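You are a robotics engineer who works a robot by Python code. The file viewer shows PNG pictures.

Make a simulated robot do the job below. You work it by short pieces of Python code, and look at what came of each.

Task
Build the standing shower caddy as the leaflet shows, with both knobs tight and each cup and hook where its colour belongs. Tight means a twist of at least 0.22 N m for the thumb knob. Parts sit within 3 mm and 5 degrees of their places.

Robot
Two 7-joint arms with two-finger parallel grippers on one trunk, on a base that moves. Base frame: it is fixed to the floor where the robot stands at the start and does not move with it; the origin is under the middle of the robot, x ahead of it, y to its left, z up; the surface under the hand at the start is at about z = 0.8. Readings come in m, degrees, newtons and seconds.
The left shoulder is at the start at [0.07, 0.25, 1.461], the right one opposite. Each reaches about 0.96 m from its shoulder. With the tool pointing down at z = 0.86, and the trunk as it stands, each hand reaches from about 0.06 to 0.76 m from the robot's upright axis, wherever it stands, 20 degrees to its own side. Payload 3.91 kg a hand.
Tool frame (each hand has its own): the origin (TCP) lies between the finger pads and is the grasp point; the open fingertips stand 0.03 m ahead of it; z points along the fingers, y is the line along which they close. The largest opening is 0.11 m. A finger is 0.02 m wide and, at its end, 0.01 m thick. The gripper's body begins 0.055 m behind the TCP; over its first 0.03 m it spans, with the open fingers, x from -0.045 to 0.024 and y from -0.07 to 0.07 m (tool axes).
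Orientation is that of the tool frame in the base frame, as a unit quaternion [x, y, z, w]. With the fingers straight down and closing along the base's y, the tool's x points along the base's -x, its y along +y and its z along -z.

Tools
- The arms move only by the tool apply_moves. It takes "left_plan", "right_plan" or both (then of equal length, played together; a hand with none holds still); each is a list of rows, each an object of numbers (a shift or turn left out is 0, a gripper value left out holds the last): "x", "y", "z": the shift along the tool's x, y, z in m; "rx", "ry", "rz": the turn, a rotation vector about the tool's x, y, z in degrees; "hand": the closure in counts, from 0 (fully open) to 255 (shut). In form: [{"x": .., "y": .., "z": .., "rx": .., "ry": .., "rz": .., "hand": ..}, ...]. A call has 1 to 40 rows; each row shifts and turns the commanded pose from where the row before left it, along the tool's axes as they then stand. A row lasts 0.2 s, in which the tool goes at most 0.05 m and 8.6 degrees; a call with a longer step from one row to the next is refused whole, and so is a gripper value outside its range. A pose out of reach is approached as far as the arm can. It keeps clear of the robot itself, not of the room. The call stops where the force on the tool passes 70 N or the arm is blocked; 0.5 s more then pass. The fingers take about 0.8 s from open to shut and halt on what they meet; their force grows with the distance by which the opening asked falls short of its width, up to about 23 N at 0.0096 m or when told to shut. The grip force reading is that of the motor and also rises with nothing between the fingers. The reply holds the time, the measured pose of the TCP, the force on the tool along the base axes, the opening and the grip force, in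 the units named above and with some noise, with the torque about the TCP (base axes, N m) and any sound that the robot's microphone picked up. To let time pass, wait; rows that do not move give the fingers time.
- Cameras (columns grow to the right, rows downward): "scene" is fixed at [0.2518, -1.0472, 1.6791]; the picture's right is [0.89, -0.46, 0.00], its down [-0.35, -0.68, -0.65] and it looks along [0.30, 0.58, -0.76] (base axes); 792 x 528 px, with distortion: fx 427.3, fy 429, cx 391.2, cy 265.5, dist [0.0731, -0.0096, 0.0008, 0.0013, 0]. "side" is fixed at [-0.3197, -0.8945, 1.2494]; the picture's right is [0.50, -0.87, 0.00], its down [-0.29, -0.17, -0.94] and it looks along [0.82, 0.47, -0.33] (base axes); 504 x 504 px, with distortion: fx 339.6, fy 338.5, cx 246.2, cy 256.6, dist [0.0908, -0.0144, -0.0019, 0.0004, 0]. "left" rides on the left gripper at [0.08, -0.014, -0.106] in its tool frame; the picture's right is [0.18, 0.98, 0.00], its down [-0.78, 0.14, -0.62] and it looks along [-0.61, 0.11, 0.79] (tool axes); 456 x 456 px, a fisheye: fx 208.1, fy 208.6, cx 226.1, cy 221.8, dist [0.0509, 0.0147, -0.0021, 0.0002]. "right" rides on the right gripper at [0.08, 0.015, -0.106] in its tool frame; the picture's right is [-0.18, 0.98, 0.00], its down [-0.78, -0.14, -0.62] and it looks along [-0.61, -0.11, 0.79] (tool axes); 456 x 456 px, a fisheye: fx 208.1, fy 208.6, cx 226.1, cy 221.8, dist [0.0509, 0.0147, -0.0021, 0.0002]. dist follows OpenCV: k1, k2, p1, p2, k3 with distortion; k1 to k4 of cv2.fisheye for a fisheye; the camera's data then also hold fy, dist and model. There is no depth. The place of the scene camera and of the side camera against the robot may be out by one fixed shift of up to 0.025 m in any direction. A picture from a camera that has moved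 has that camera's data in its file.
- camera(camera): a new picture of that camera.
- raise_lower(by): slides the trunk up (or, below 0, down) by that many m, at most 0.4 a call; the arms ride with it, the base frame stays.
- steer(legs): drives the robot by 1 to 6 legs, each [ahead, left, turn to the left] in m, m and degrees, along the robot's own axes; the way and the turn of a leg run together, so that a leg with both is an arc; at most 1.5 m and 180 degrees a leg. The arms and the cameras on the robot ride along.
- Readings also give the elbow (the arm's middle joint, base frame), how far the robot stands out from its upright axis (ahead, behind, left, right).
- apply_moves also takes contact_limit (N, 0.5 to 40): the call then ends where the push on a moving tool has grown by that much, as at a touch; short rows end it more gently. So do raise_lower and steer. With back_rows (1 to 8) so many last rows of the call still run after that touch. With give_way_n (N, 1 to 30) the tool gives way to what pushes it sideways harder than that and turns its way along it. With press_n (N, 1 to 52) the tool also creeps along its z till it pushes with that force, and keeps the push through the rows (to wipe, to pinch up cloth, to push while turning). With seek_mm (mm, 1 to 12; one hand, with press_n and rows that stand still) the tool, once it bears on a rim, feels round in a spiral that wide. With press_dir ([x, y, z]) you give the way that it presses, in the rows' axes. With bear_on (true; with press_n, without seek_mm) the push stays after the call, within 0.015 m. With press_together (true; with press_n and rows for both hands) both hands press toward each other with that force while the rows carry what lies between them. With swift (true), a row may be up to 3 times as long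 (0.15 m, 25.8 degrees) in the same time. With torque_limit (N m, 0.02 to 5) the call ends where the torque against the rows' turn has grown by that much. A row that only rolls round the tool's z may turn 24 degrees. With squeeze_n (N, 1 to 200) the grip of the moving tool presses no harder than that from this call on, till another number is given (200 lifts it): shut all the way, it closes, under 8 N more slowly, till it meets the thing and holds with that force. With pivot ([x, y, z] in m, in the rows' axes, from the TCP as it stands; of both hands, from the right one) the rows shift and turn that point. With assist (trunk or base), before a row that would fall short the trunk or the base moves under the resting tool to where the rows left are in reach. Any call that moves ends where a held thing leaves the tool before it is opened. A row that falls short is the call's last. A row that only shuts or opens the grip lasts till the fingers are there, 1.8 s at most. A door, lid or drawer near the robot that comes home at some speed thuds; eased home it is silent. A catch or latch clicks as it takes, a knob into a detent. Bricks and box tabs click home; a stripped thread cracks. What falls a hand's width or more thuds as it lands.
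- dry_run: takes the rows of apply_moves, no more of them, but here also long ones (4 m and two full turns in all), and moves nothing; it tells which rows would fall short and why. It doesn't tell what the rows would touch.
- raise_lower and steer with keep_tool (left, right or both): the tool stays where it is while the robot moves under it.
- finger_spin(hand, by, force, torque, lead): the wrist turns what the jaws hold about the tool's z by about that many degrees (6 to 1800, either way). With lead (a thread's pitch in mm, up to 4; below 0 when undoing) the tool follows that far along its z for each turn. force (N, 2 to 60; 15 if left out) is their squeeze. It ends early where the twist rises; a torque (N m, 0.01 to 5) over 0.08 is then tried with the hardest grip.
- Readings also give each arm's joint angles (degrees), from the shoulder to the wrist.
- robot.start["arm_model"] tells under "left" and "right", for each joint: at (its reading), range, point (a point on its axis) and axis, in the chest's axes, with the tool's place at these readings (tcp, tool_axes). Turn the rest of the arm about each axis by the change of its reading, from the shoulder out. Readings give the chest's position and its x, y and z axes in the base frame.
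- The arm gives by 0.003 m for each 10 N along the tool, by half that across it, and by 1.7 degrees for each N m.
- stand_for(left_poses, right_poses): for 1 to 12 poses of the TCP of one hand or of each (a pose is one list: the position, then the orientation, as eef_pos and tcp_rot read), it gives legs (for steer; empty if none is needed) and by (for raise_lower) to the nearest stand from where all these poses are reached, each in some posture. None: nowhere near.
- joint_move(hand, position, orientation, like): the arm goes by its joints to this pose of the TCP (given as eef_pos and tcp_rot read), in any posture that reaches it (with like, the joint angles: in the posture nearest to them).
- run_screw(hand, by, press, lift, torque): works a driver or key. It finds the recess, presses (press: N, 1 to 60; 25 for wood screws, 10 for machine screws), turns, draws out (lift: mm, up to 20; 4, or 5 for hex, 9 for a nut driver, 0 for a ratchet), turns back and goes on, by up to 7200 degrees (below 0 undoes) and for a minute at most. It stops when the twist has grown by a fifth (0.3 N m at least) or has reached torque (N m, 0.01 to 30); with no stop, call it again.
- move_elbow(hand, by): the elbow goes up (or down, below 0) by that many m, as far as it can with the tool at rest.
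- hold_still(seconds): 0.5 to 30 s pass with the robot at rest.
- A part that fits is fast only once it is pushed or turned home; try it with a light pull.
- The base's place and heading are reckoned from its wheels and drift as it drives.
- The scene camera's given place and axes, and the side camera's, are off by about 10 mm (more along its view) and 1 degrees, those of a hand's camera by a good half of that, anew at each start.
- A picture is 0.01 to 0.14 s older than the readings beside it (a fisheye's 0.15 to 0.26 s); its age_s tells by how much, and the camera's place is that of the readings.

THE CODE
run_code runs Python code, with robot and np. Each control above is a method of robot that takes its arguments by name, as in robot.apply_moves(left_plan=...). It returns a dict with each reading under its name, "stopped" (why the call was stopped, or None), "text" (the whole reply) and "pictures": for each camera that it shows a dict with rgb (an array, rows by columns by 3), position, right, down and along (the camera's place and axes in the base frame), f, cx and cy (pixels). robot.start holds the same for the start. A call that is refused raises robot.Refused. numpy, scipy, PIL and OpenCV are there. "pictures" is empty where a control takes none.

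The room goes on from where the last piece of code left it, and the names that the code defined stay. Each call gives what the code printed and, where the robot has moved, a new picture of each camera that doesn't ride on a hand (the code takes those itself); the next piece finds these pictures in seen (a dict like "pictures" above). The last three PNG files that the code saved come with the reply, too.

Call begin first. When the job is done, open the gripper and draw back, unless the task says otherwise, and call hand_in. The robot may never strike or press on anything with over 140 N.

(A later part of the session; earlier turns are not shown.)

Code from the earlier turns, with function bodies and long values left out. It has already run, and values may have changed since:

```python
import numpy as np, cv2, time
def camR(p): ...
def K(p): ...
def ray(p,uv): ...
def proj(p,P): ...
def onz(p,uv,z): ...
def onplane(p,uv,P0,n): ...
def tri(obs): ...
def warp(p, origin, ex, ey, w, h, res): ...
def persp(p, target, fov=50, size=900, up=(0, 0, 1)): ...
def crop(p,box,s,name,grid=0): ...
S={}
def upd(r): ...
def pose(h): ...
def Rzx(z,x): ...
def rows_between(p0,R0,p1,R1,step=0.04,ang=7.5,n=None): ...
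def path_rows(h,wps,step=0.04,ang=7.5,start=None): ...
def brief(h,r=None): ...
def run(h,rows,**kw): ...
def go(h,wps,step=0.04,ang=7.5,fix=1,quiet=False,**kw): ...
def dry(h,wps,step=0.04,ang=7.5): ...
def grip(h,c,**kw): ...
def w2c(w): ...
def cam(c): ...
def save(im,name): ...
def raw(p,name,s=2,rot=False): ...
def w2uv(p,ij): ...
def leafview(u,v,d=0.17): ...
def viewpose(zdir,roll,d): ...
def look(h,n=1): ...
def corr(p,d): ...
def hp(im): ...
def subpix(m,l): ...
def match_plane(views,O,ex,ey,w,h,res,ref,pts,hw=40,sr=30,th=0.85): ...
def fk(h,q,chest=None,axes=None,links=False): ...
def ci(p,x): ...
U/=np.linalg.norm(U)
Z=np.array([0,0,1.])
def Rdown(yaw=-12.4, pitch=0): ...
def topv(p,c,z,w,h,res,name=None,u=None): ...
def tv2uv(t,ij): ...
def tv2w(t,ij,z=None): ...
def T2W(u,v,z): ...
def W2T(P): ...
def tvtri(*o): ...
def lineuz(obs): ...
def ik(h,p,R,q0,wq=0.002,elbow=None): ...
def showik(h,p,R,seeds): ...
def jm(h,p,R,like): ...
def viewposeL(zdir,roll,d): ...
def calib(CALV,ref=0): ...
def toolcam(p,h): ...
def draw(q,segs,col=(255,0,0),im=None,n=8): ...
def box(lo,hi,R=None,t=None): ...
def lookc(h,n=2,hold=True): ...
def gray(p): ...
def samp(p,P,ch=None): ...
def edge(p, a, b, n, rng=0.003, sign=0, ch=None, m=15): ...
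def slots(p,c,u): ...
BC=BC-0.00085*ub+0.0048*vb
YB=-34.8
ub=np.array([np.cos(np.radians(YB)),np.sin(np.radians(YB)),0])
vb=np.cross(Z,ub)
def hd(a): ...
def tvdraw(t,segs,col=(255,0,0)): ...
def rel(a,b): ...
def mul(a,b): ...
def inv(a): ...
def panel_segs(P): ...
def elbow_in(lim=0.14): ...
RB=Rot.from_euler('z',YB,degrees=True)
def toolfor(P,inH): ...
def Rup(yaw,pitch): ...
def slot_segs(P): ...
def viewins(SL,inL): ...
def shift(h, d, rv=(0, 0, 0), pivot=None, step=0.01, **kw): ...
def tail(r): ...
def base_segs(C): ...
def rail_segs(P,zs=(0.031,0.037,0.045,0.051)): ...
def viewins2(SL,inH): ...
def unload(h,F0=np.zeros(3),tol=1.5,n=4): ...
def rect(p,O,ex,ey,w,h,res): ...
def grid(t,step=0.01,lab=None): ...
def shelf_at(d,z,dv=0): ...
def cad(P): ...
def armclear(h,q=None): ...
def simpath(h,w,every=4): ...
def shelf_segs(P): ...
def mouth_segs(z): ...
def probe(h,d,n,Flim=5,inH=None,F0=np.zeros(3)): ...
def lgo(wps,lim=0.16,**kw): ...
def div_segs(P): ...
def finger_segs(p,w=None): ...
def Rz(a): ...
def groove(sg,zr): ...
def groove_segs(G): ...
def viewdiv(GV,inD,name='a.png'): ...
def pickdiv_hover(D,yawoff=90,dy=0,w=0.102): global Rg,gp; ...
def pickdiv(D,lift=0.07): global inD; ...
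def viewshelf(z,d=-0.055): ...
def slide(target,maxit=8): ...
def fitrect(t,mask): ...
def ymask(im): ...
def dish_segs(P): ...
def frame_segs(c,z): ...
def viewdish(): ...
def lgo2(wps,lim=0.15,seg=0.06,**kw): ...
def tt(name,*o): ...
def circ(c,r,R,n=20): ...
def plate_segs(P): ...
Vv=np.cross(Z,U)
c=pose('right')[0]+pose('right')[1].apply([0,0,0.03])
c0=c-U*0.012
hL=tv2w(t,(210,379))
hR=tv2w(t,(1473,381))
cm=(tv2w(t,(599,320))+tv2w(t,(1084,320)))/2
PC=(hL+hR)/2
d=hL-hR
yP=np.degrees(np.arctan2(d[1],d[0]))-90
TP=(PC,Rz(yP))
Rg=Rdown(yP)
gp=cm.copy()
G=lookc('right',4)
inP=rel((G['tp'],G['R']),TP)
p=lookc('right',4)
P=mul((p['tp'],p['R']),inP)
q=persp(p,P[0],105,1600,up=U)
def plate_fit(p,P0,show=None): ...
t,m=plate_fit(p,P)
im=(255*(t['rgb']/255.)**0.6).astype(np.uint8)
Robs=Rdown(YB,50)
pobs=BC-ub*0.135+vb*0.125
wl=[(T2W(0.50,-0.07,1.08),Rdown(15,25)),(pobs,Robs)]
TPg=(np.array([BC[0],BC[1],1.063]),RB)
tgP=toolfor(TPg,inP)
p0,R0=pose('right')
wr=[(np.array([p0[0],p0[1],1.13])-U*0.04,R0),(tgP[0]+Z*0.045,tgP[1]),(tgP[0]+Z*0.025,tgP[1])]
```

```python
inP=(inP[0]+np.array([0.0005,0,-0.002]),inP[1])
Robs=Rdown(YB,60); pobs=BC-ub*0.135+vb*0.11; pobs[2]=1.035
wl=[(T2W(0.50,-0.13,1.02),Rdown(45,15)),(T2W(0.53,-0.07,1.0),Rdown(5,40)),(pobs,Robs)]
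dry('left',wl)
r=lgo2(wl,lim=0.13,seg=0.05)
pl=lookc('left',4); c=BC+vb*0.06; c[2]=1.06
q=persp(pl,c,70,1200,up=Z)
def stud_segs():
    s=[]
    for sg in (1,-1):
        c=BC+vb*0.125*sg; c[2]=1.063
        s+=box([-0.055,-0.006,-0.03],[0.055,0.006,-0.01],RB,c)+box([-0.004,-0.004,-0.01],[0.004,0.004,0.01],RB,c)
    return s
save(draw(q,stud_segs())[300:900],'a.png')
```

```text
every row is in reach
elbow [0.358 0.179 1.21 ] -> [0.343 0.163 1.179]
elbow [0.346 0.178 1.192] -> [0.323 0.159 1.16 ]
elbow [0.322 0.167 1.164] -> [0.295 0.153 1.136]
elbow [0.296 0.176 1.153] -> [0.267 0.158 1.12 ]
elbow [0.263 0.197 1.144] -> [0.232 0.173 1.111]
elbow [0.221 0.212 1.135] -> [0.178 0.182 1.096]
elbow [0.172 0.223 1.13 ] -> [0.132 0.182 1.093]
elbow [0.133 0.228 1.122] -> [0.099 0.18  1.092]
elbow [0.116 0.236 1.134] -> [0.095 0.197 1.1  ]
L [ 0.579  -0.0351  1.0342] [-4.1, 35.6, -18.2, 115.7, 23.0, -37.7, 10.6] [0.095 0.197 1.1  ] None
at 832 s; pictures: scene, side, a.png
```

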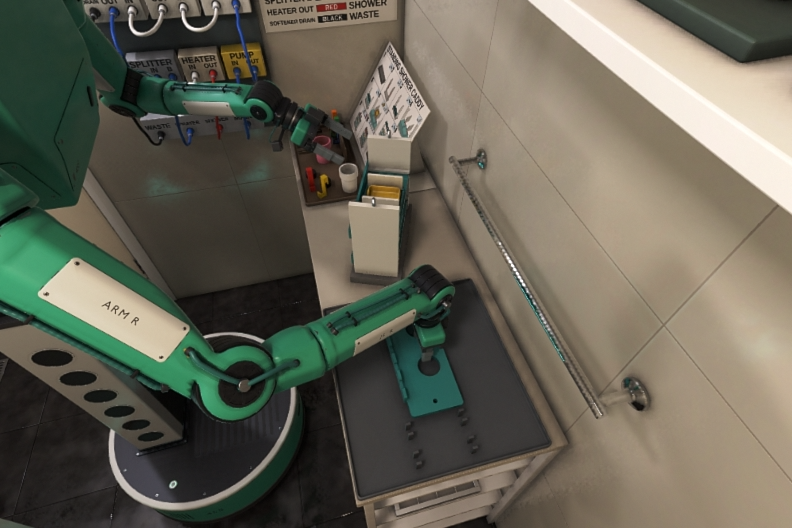

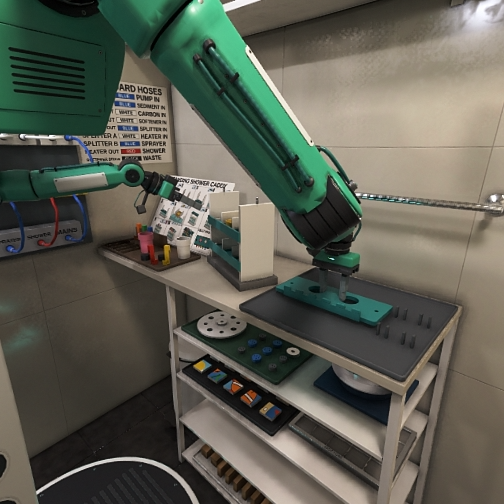

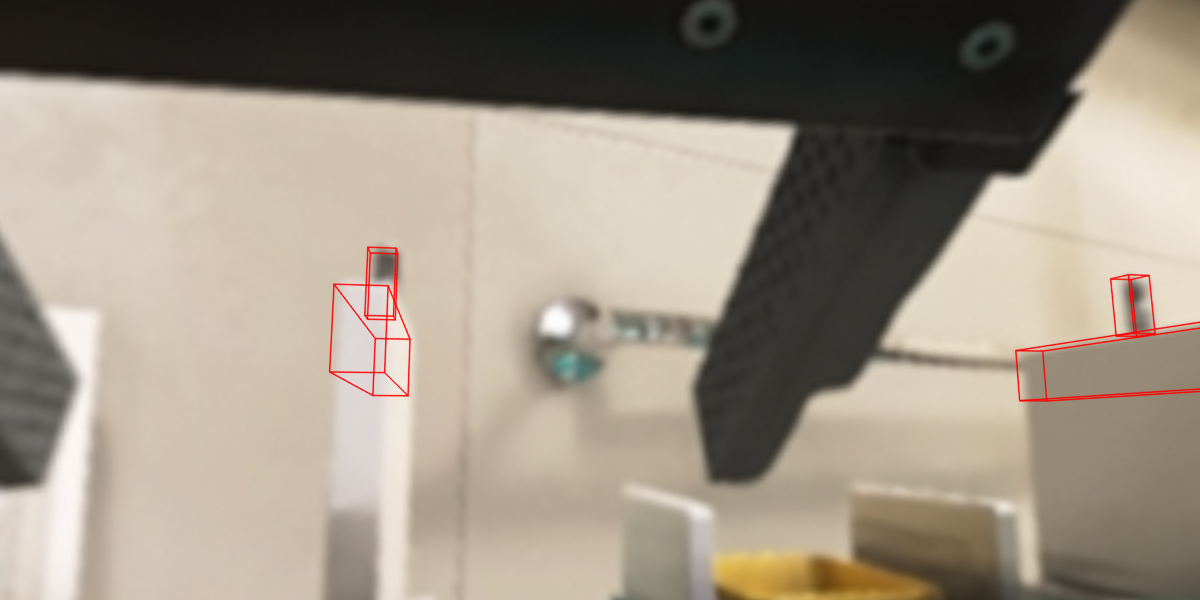

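```python
tgP=toolfor(TPg,inP); p0,R0=pose('right')
r=shift('right',Z*0.04,step=0.008); print(S['right_width'])
r=go('right',[(np.array([p0[0],p0[1],1.135])-U*0.04,R0)],step=0.02,fix=0)
p=lookc('right',3); P=mul((p['tp'],p['R']),inP); t,m=plate_fit(p,P); t['rgb']=(255*(t['rgb']/255.)**0.6).astype(np.uint8); save(tvdraw(t,plate_segs(P)),'b.png')
if not r['stopped'] and S['right_width']>0.044:
    r=go('right',[(tgP[0]+Z*0.05,tgP[1])],step=0.02,ang=3,fix=0)
    r=go('right',[(tgP[0]+Z*0.028,tgP[1])],step=0.005,contact_limit=3)
def viewplate(name='a.png'):
    p=lookc('right',4); P=mul((p['tp'],p['R']),inP); rr=rel(TPg,P); print('plate',(rr[0]*1000).round(1),np.degrees(rr[1].as_rotvec()).round(2))
    t,m=plate_fit(p,P); t['rgb']=(255*(t['rgb']/255.)**0.6).astype(np.uint8); save(tvdraw(t,plate_segs(P)),'b.png')
    pl=lookc('left',6); ims=[]
    s=plate_segs(P)
    for sg in (1,-1): s+=circ(P[0]+P[1].apply([0,0.125*sg,-0.01]),0.0045,P[1],12)
    for sg,f in ((1,26),(-1,20)):
        c=BC+vb*0.12*sg; c[2]=1.078; q=persp(pl,c,f,800,up=Z); q['rgb']=(255*(q['rgb']/255.)**0.7).astype(np.uint8)
        ims.append(np.vstack([draw(q,s,(255,255,0),draw(q,stud_segs()))[150:650],q['rgb'][150:650]]))
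    save(np.hstack(ims),name); return p,pl,P
p,pl,P=viewplate()
```

```text
0.0464
right t 836.2 pos [ 0.492  -0.656   1.1359] z [-0.004  0.    -1.   ] x [-0.976  0.219  0.004] F [-0.3, 0.2, -2.5] T [0.03, -0.04, -0.01] w 0.0464 gf 22.9 stopped None
right t 841.2 pos [ 0.6157 -0.3322  1.1347] z [ 0.003  0.003 -1.   ] x [-0.821  0.571 -0.001] F [0.7, -0.1, -3.2] T [-0.05, -0.05, 0.01] w 0.0464 gf 22.5 stopped None
right t 842.7 pos [ 0.6132 -0.3344  1.1135] z [-0.006  0.008 -1.   ] x [-0.821  0.571  0.009] F [0.2, -0.7, -3.1] T [-0.05, -0.03, 0.0] w 0.0464 gf 22.8 stopped None
plate [-0.5 -1.2 28.9] [0.2  0.32 0.11]
at 844 s; pictures: scene, side, b.png, a.png
```

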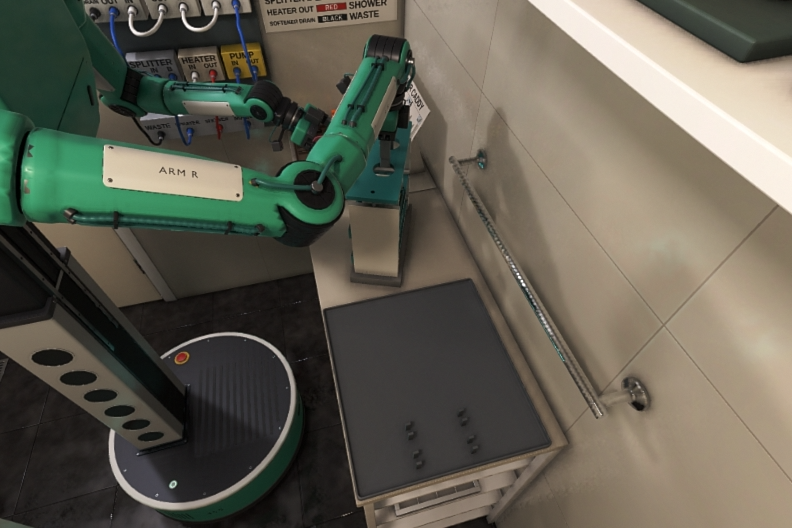

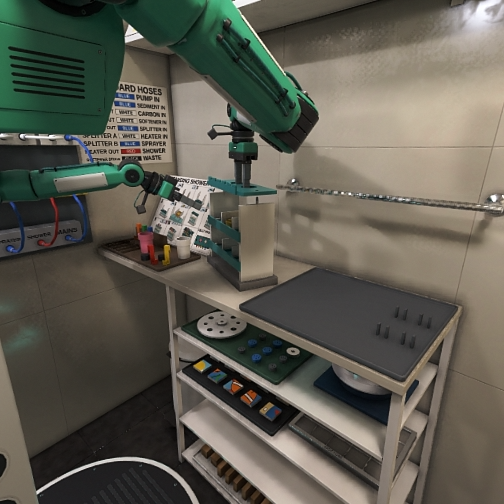

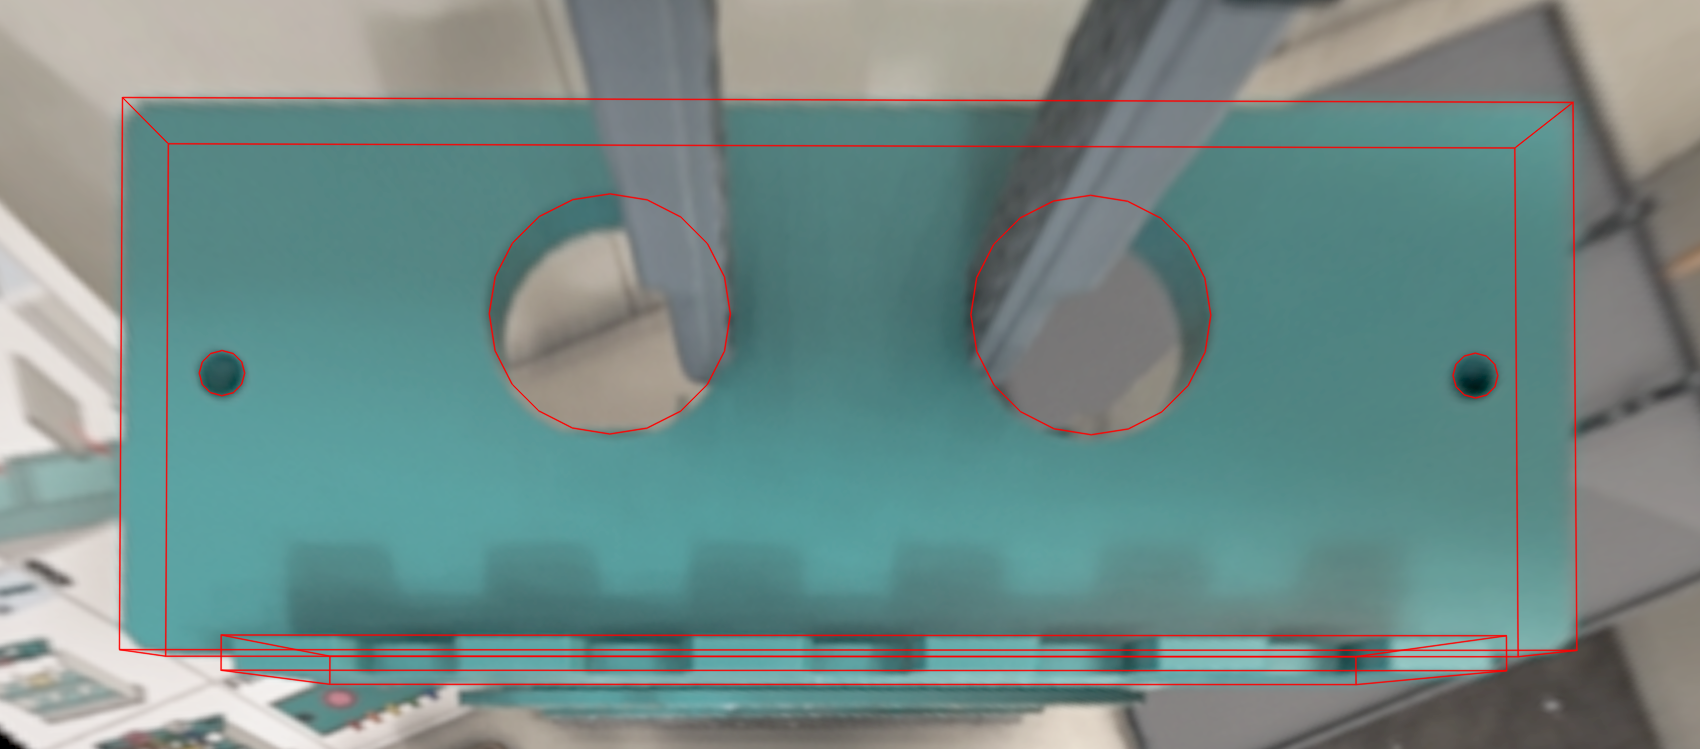

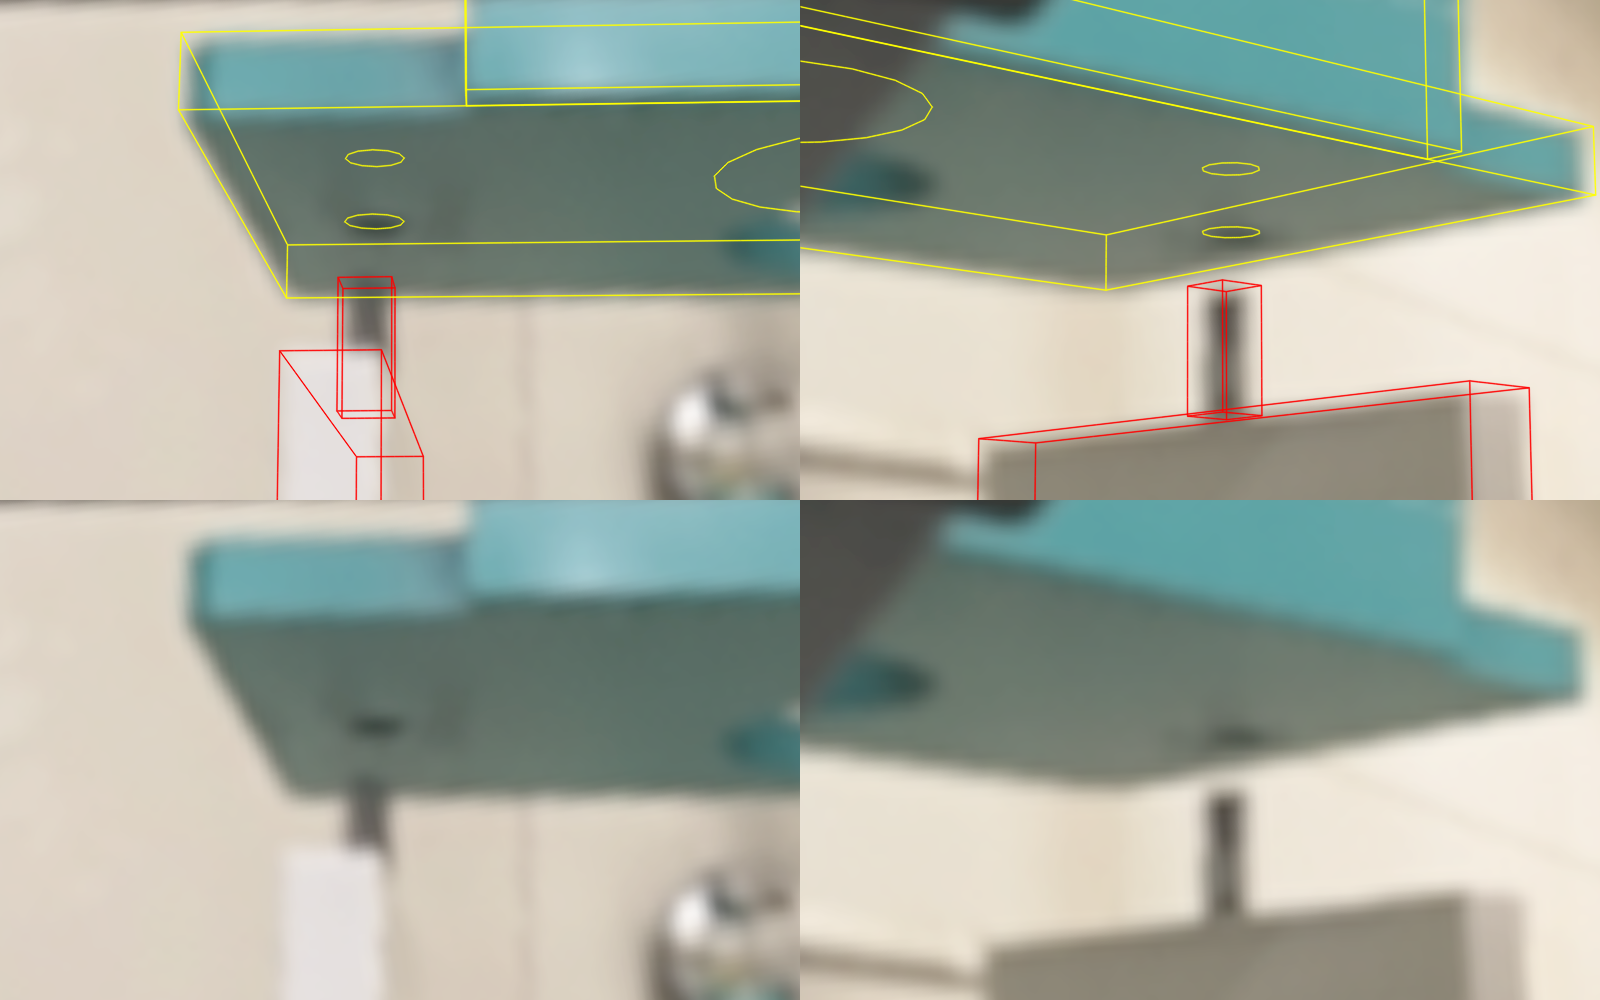

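```python
shift('right',ub*0.0008+vb*0.0013-Z*0.005,rv=RB.apply([-0.15,-0.3,0]),pivot=P[0],step=0.002)
p,pl,P=viewplate()
```

```text
plate [ 0.4  0.3 24.2] [-0.27 -0.17  0.16]
at 846 s; pictures: scene, side, b.png, a.png
```

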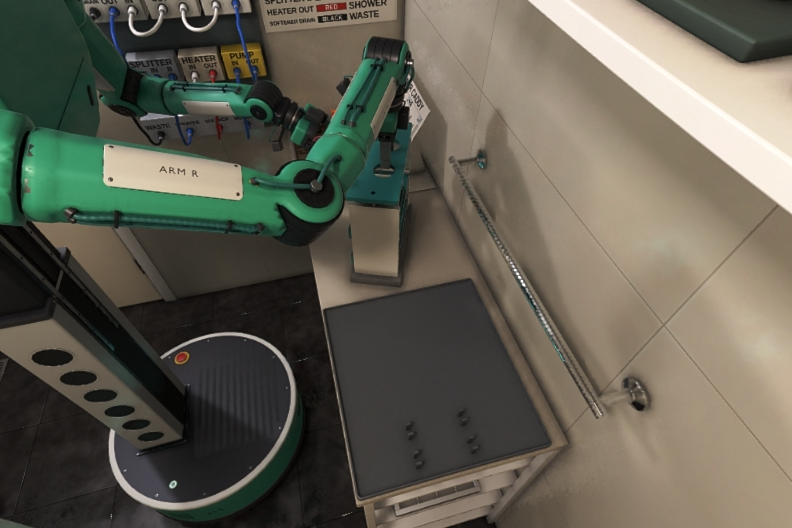

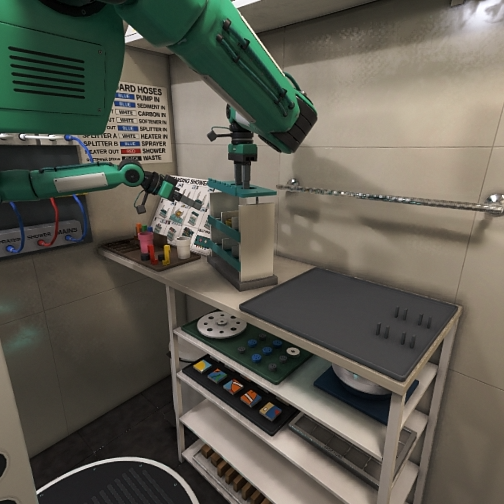

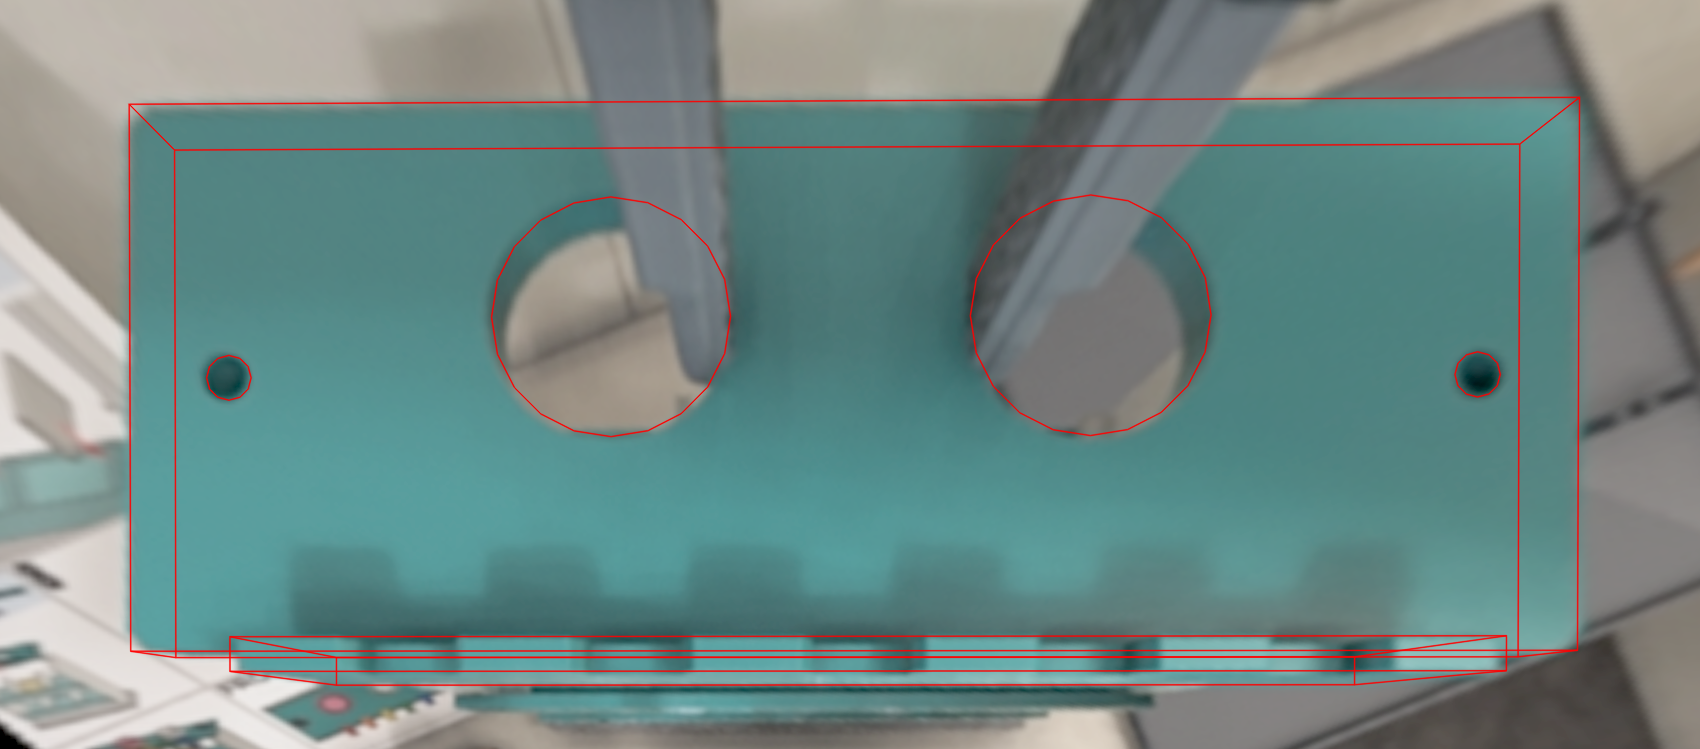

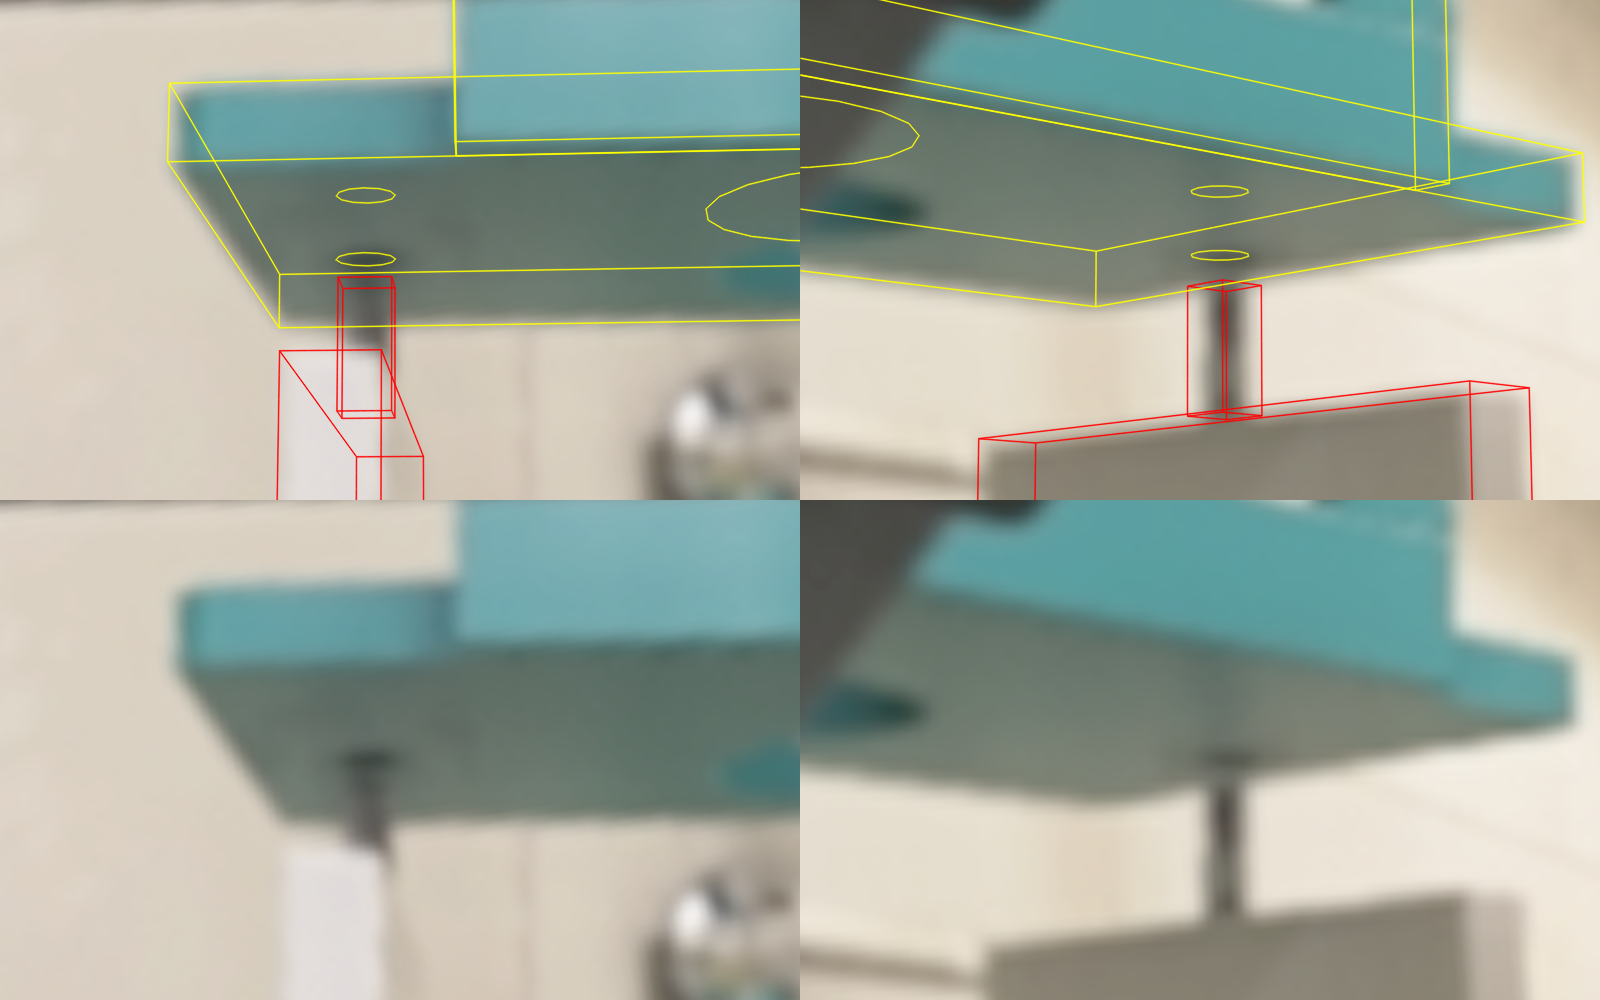

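```python
r=shift('right',-Z*0.028,step=0.002,contact_limit=3); brief('right')
p,pl,P=viewplate()
print(RB.inv().apply(upd(robot.hold_still(seconds=0.5))['right_mean force']),RB.inv().apply(S['right_ft_torque']))
```

```text
STOPPED: stopped in row 14 (right hand): the force on the tool changed by as much as was asked; the commanded pose now lies on the row's line, as far along as the tool got
right t 849.0 pos [ 0.6118 -0.3333  1.0868] z [-0.005 -0.003 -1.   ] x [-0.823  0.569  0.003] F [0.4, 0.1, -2.0] T [-0.07, -0.03, 0.06] w 0.0464 gf 22.5 stopped stopped in row 14 (right hand): the force on the tool changed by as much as was asked; the commanded pose now lies on the row's line, as far along as the tool got
plate [-0.7 -1.2  2.1] [-0.25 -0.24  0.19]
[ 0.2557  0.2629 -2.59  ] [-0.0018 -0.05    0.04  ]
at 850 s; pictures: scene, side, b.png, a.png
```

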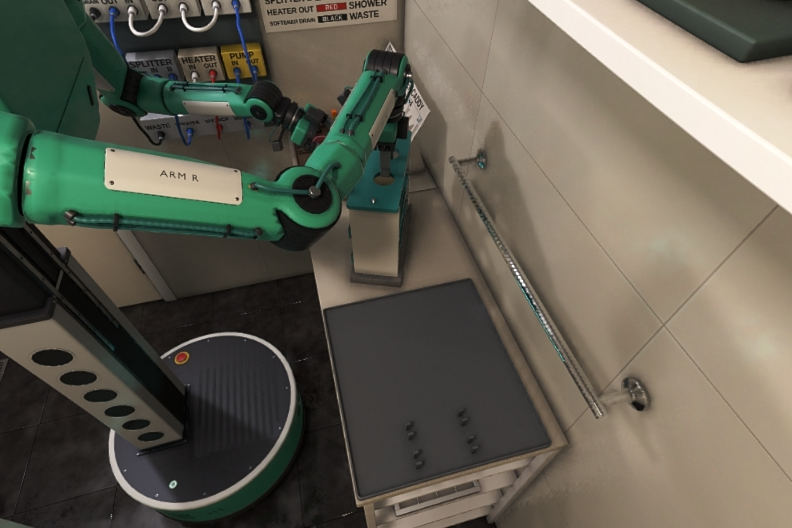

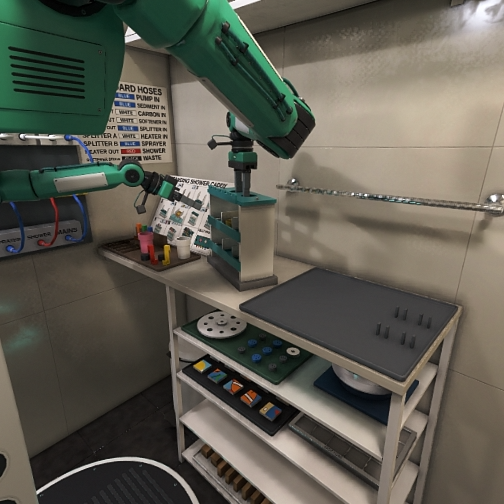

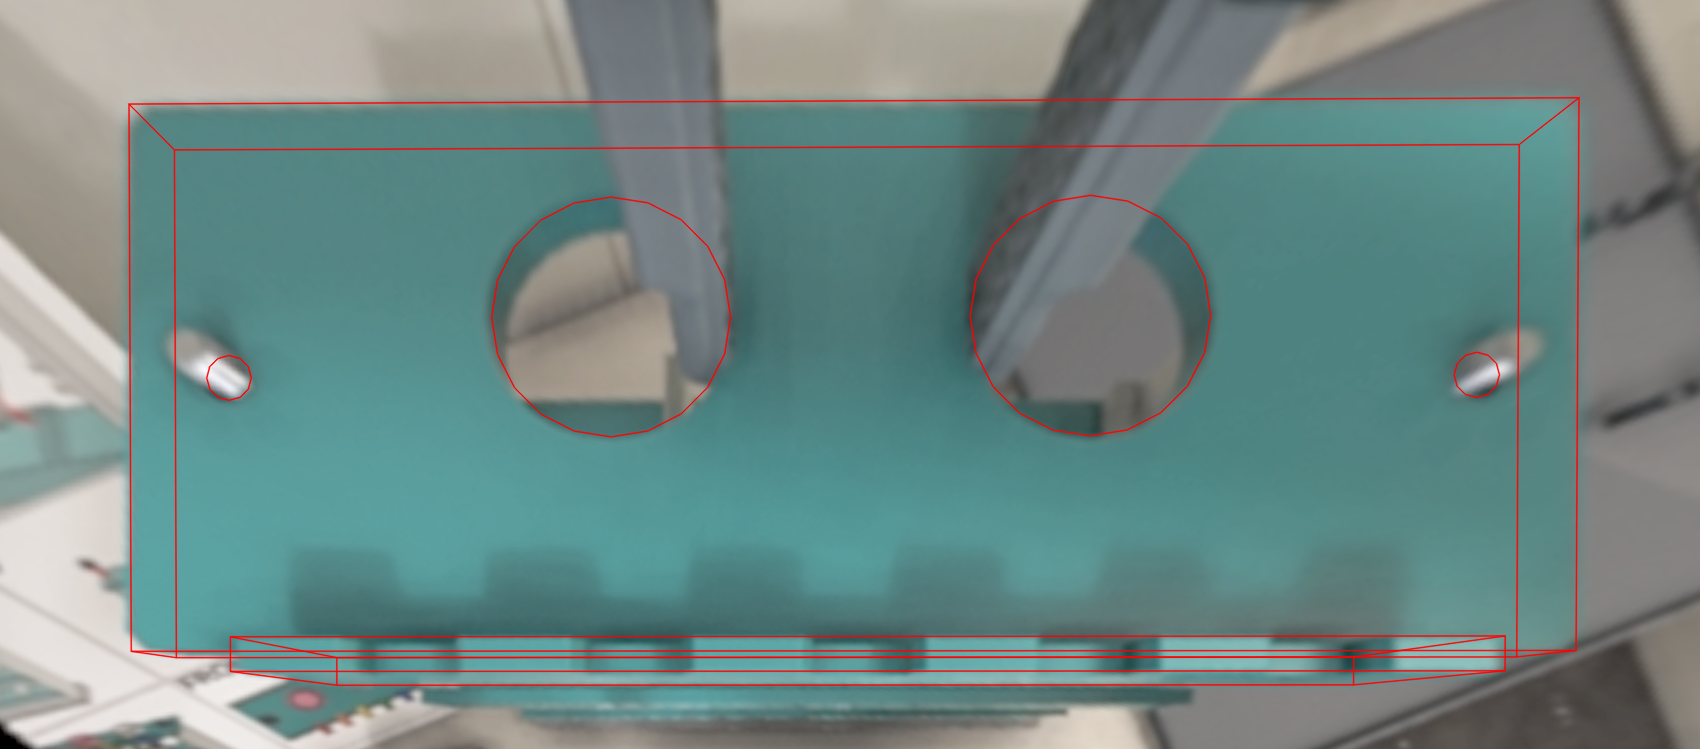

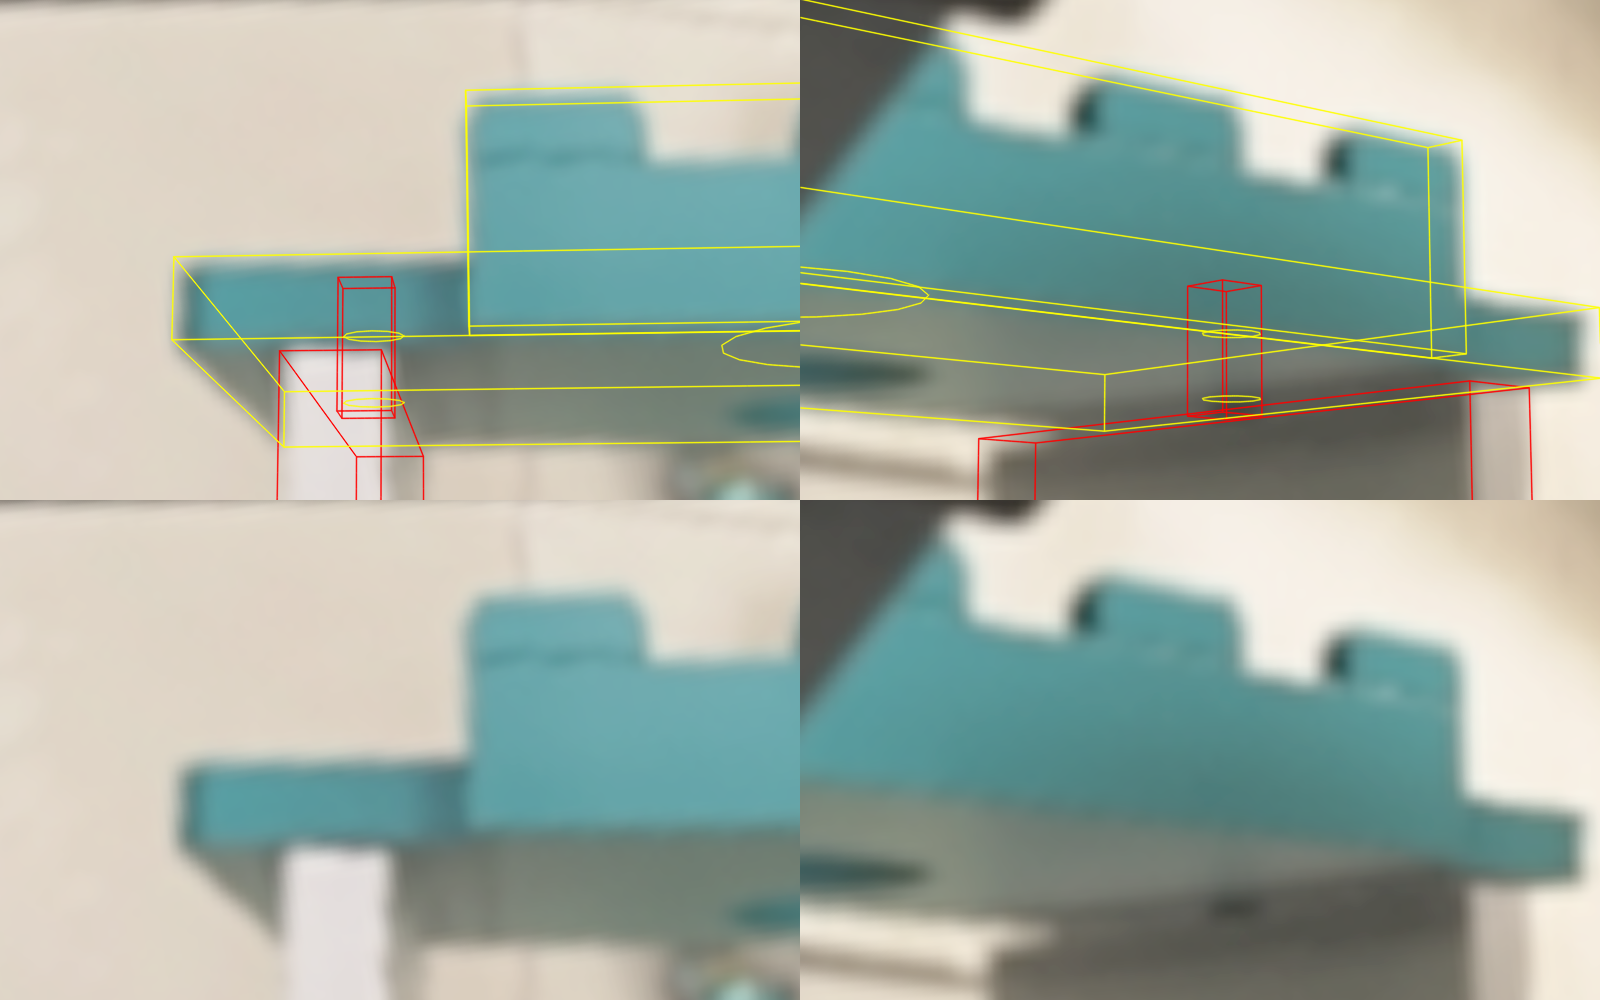

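```python
shift('right',ub*0.0006+vb*0.0010,rv=RB.apply([0.25,0.2,-0.1]),pivot=P[0])
probe('right',-Z*0.0008,5,4.0,inP,F0=np.array([0,0,-2.4]))
grip('right',w2c(0.07)); brief('right')
r=shift('right',Z*0.02,step=0.004,contact_limit=3); r=shift('right',Z*0.02,step=0.01)
p=lookc('right',4); t,m=plate_fit(p,TPg); t['rgb']=(255*(t['rgb']/255.)**0.6).astype(np.uint8); save(tvdraw(t,plate_segs(TPg)),'b.png')
pl=lookc('left',6); ims=[]
for sg,f in ((1,26),(-1,20)):
    c=BC+vb*0.12*sg; c[2]=1.06; q=persp(pl,c,f,800,up=Z); q['rgb']=(255*(q['rgb']/255.)**0.7).astype(np.uint8)
    ims.append(np.vstack([draw(q,plate_segs(TPg),(255,255,0),draw(q,stud_segs()))[150:650],q['rgb'][150:650]]))
save(np.hstack(ims),'a.png')
```

```text
[  0.5   0.2 241.6] [ 1.4 -0.2 -2.3] [-0.08 -0.09  0.2 ]
[ -0.9   1.5 240.2] [ 1.7 -0.4 -2.3] [-0.07 -0.12  0.16]
[  0.6  -0.1 240.8] [ 0.5  0.3 -0.1] [-0.04 -0.19  0.13]
[  0.7  -0.4 240.8] [-0.   0.4  2.6] [-0.12 -0.18  0.11]
right t 856.0 pos [ 0.6136 -0.3346  1.0846] z [-0.007  0.004 -1.   ] x [-0.817  0.576  0.008] F [0.5, 0.1, 0.4] T [0.04, 0.02, 0.0] w 0.0701 gf 0.0 stopped None
at 860 s; pictures: scene, side, b.png, a.png
```

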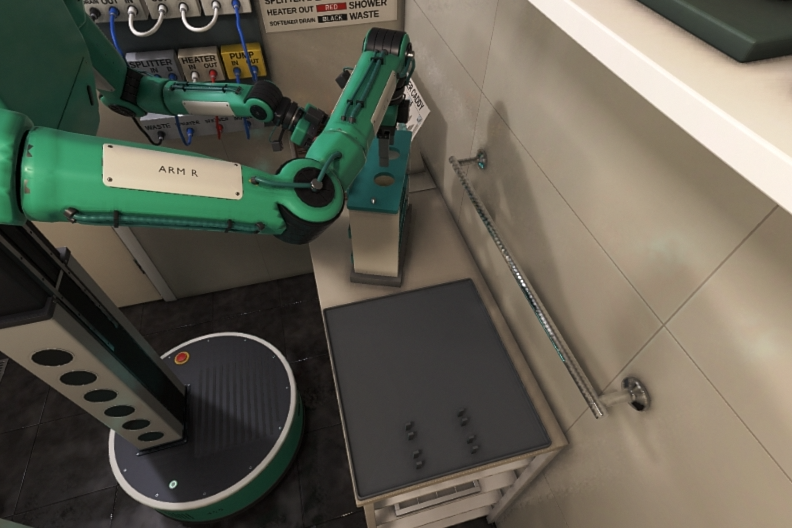

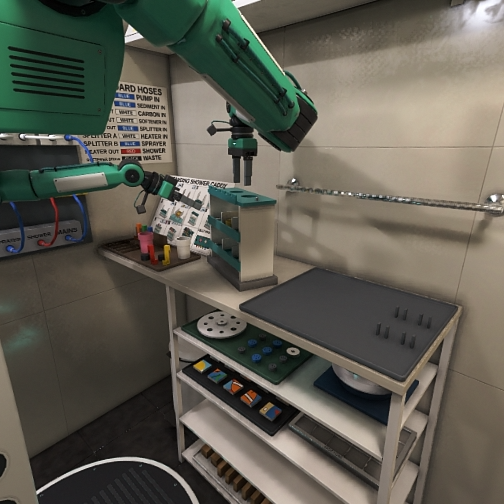

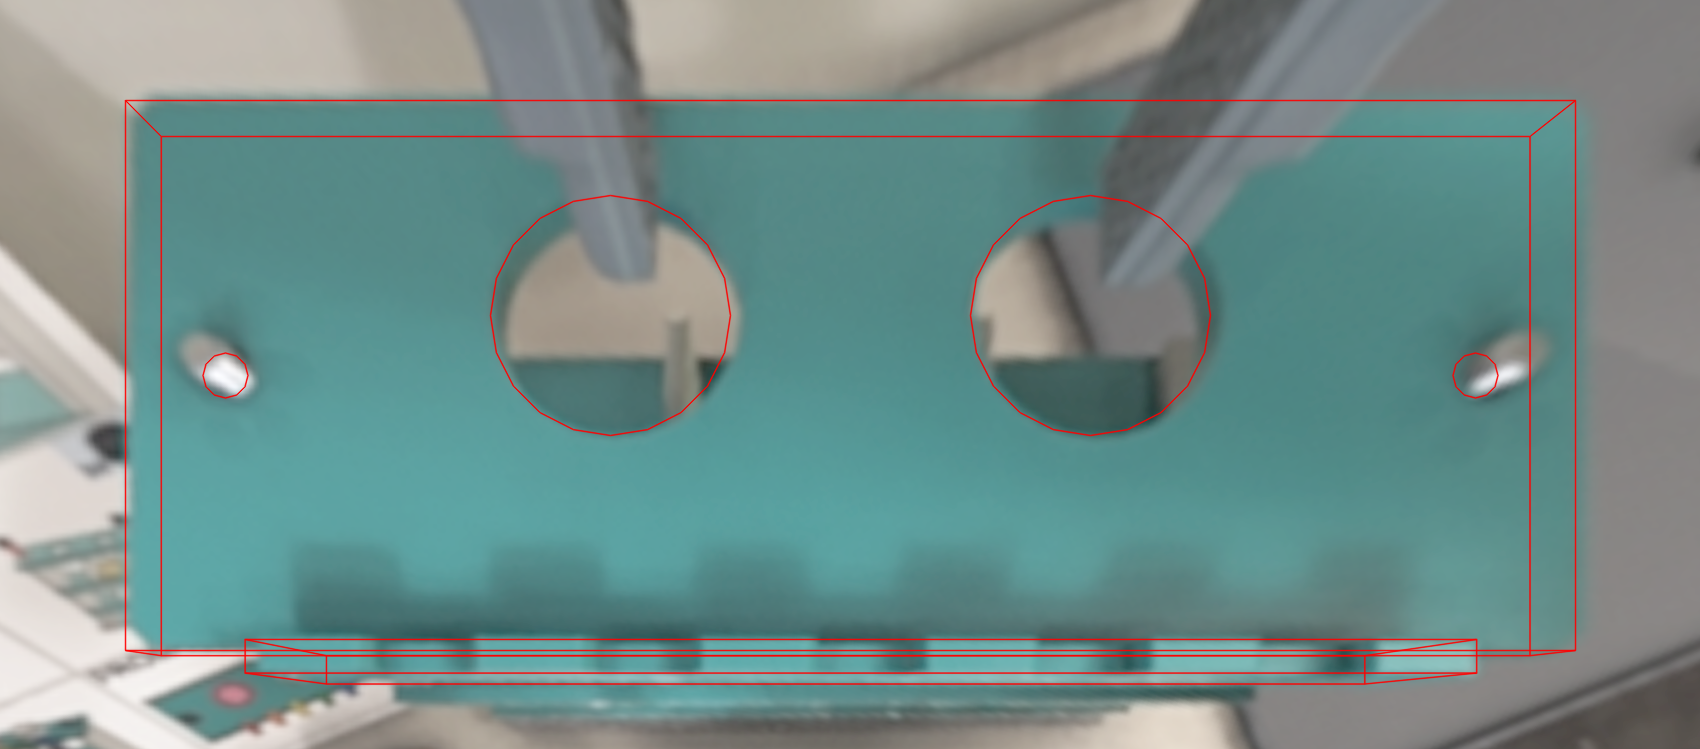

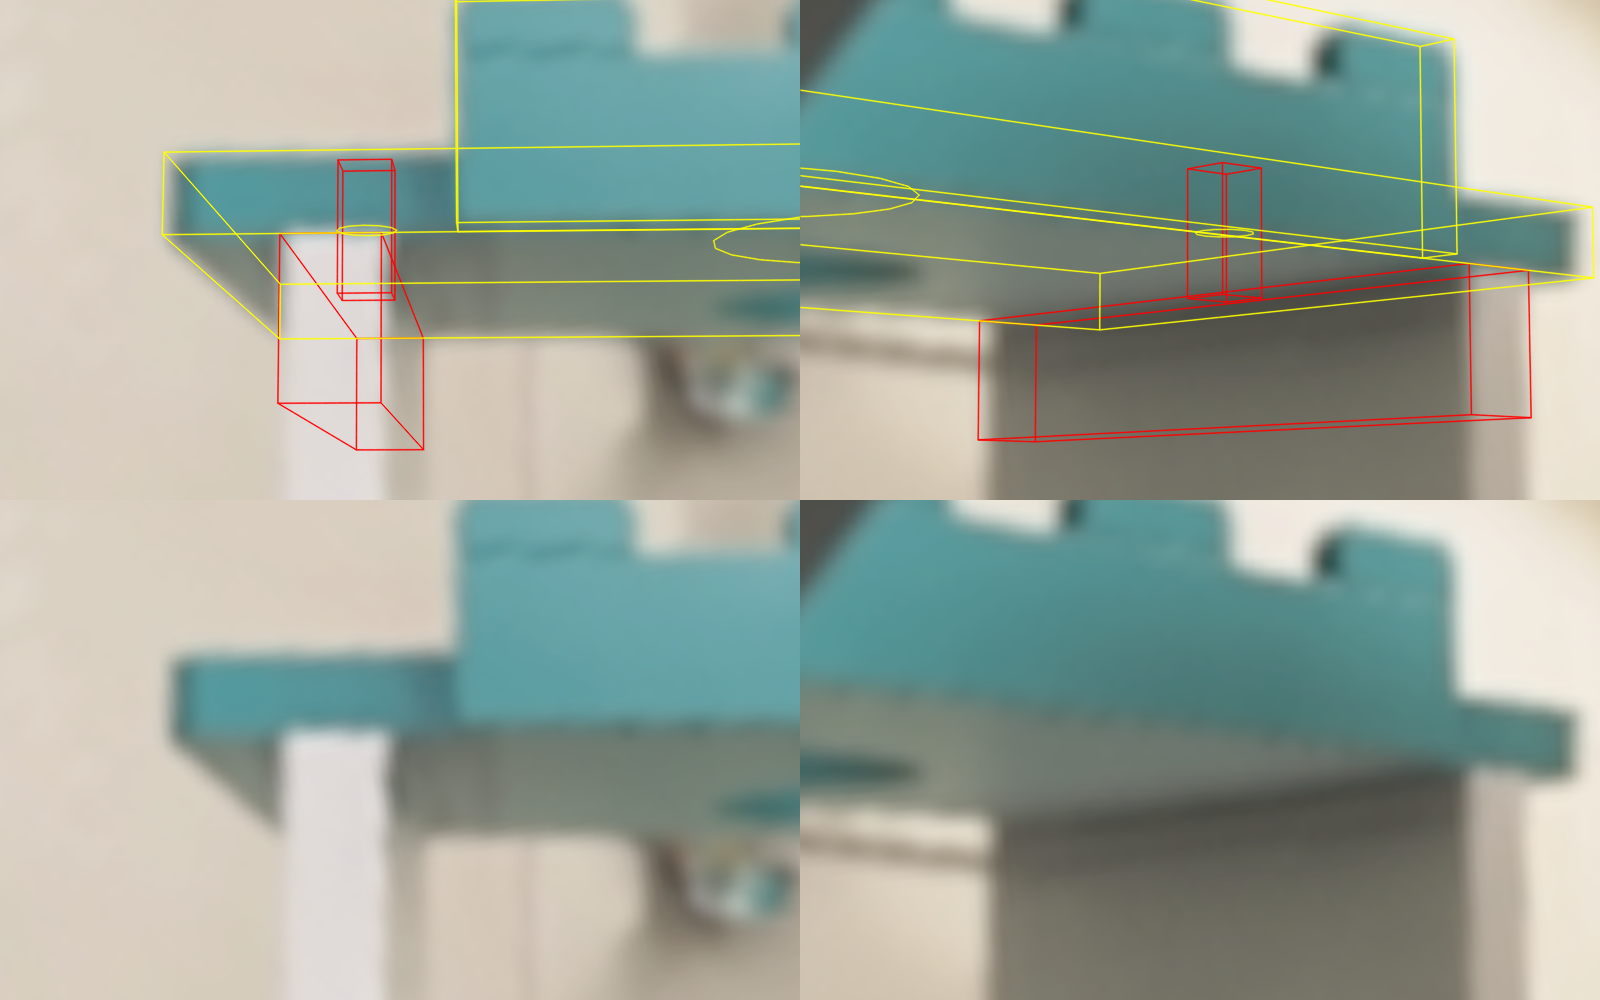

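```python
go('right',[(pose('right')[0]+Z*0.02,None),(T2W(0.56,-0.48,1.14),Rdown(-12))],step=0.035,fix=0)
r=lgo2([(T2W(0.54,0.0,0.99),Rdown(0,30)),(T2W(0.56,0.08,0.94),Rdown(-12.4,0))],lim=0.15,seg=0.05)
KV=[lookc('left',4)]
r=lgo2([(T2W(0.56,0.16,0.94),Rdown(-12.4,0))],lim=0.15); KV.append(lookc('left',4))
r=lgo2([(T2W(0.49,0.11,0.93),Rdown(-12.4,10))],lim=0.15); KV.append(lookc('left',4))
tv=[topv(p,T2W(0.535,0.10,0),0.82,0.2,0.16,0.00025) for p in KV]
save((255*(np.hstack([t['rgb'] for t in tv])/255.)**0.6).astype(np.uint8),'a.png')
```

```text
right t 862.1 pos [ 0.4463 -0.5901  1.1375] z [ 0.002  0.002 -1.   ] x [-0.978  0.209 -0.002] F [-0.1, -0.7, -0.3] T [-0.01, -0.01, 0.04] w 0.0701 gf 0.1 stopped None
elbow [0.089 0.16  1.08 ] -> [0.071 0.075 1.047]
L [0.5601 0.0772 0.9423] [11.1, 14.8, 1.1, 93.8, 14.8, -104.7, -0.2] [0.193 0.072 1.056] None
L [0.5595 0.1609 0.9379] [11.3, 20.8, 6.2, 88.6, 19.5, -101.9, -6.5] [0.193 0.113 1.072] None
L [0.4895 0.1102 0.9301] [-4.2, 15.8, 8.4, 106.6, 17.2, -94.4, -3.3] [0.096 0.082 1.047] None
at 874 s; pictures: scene, side
```

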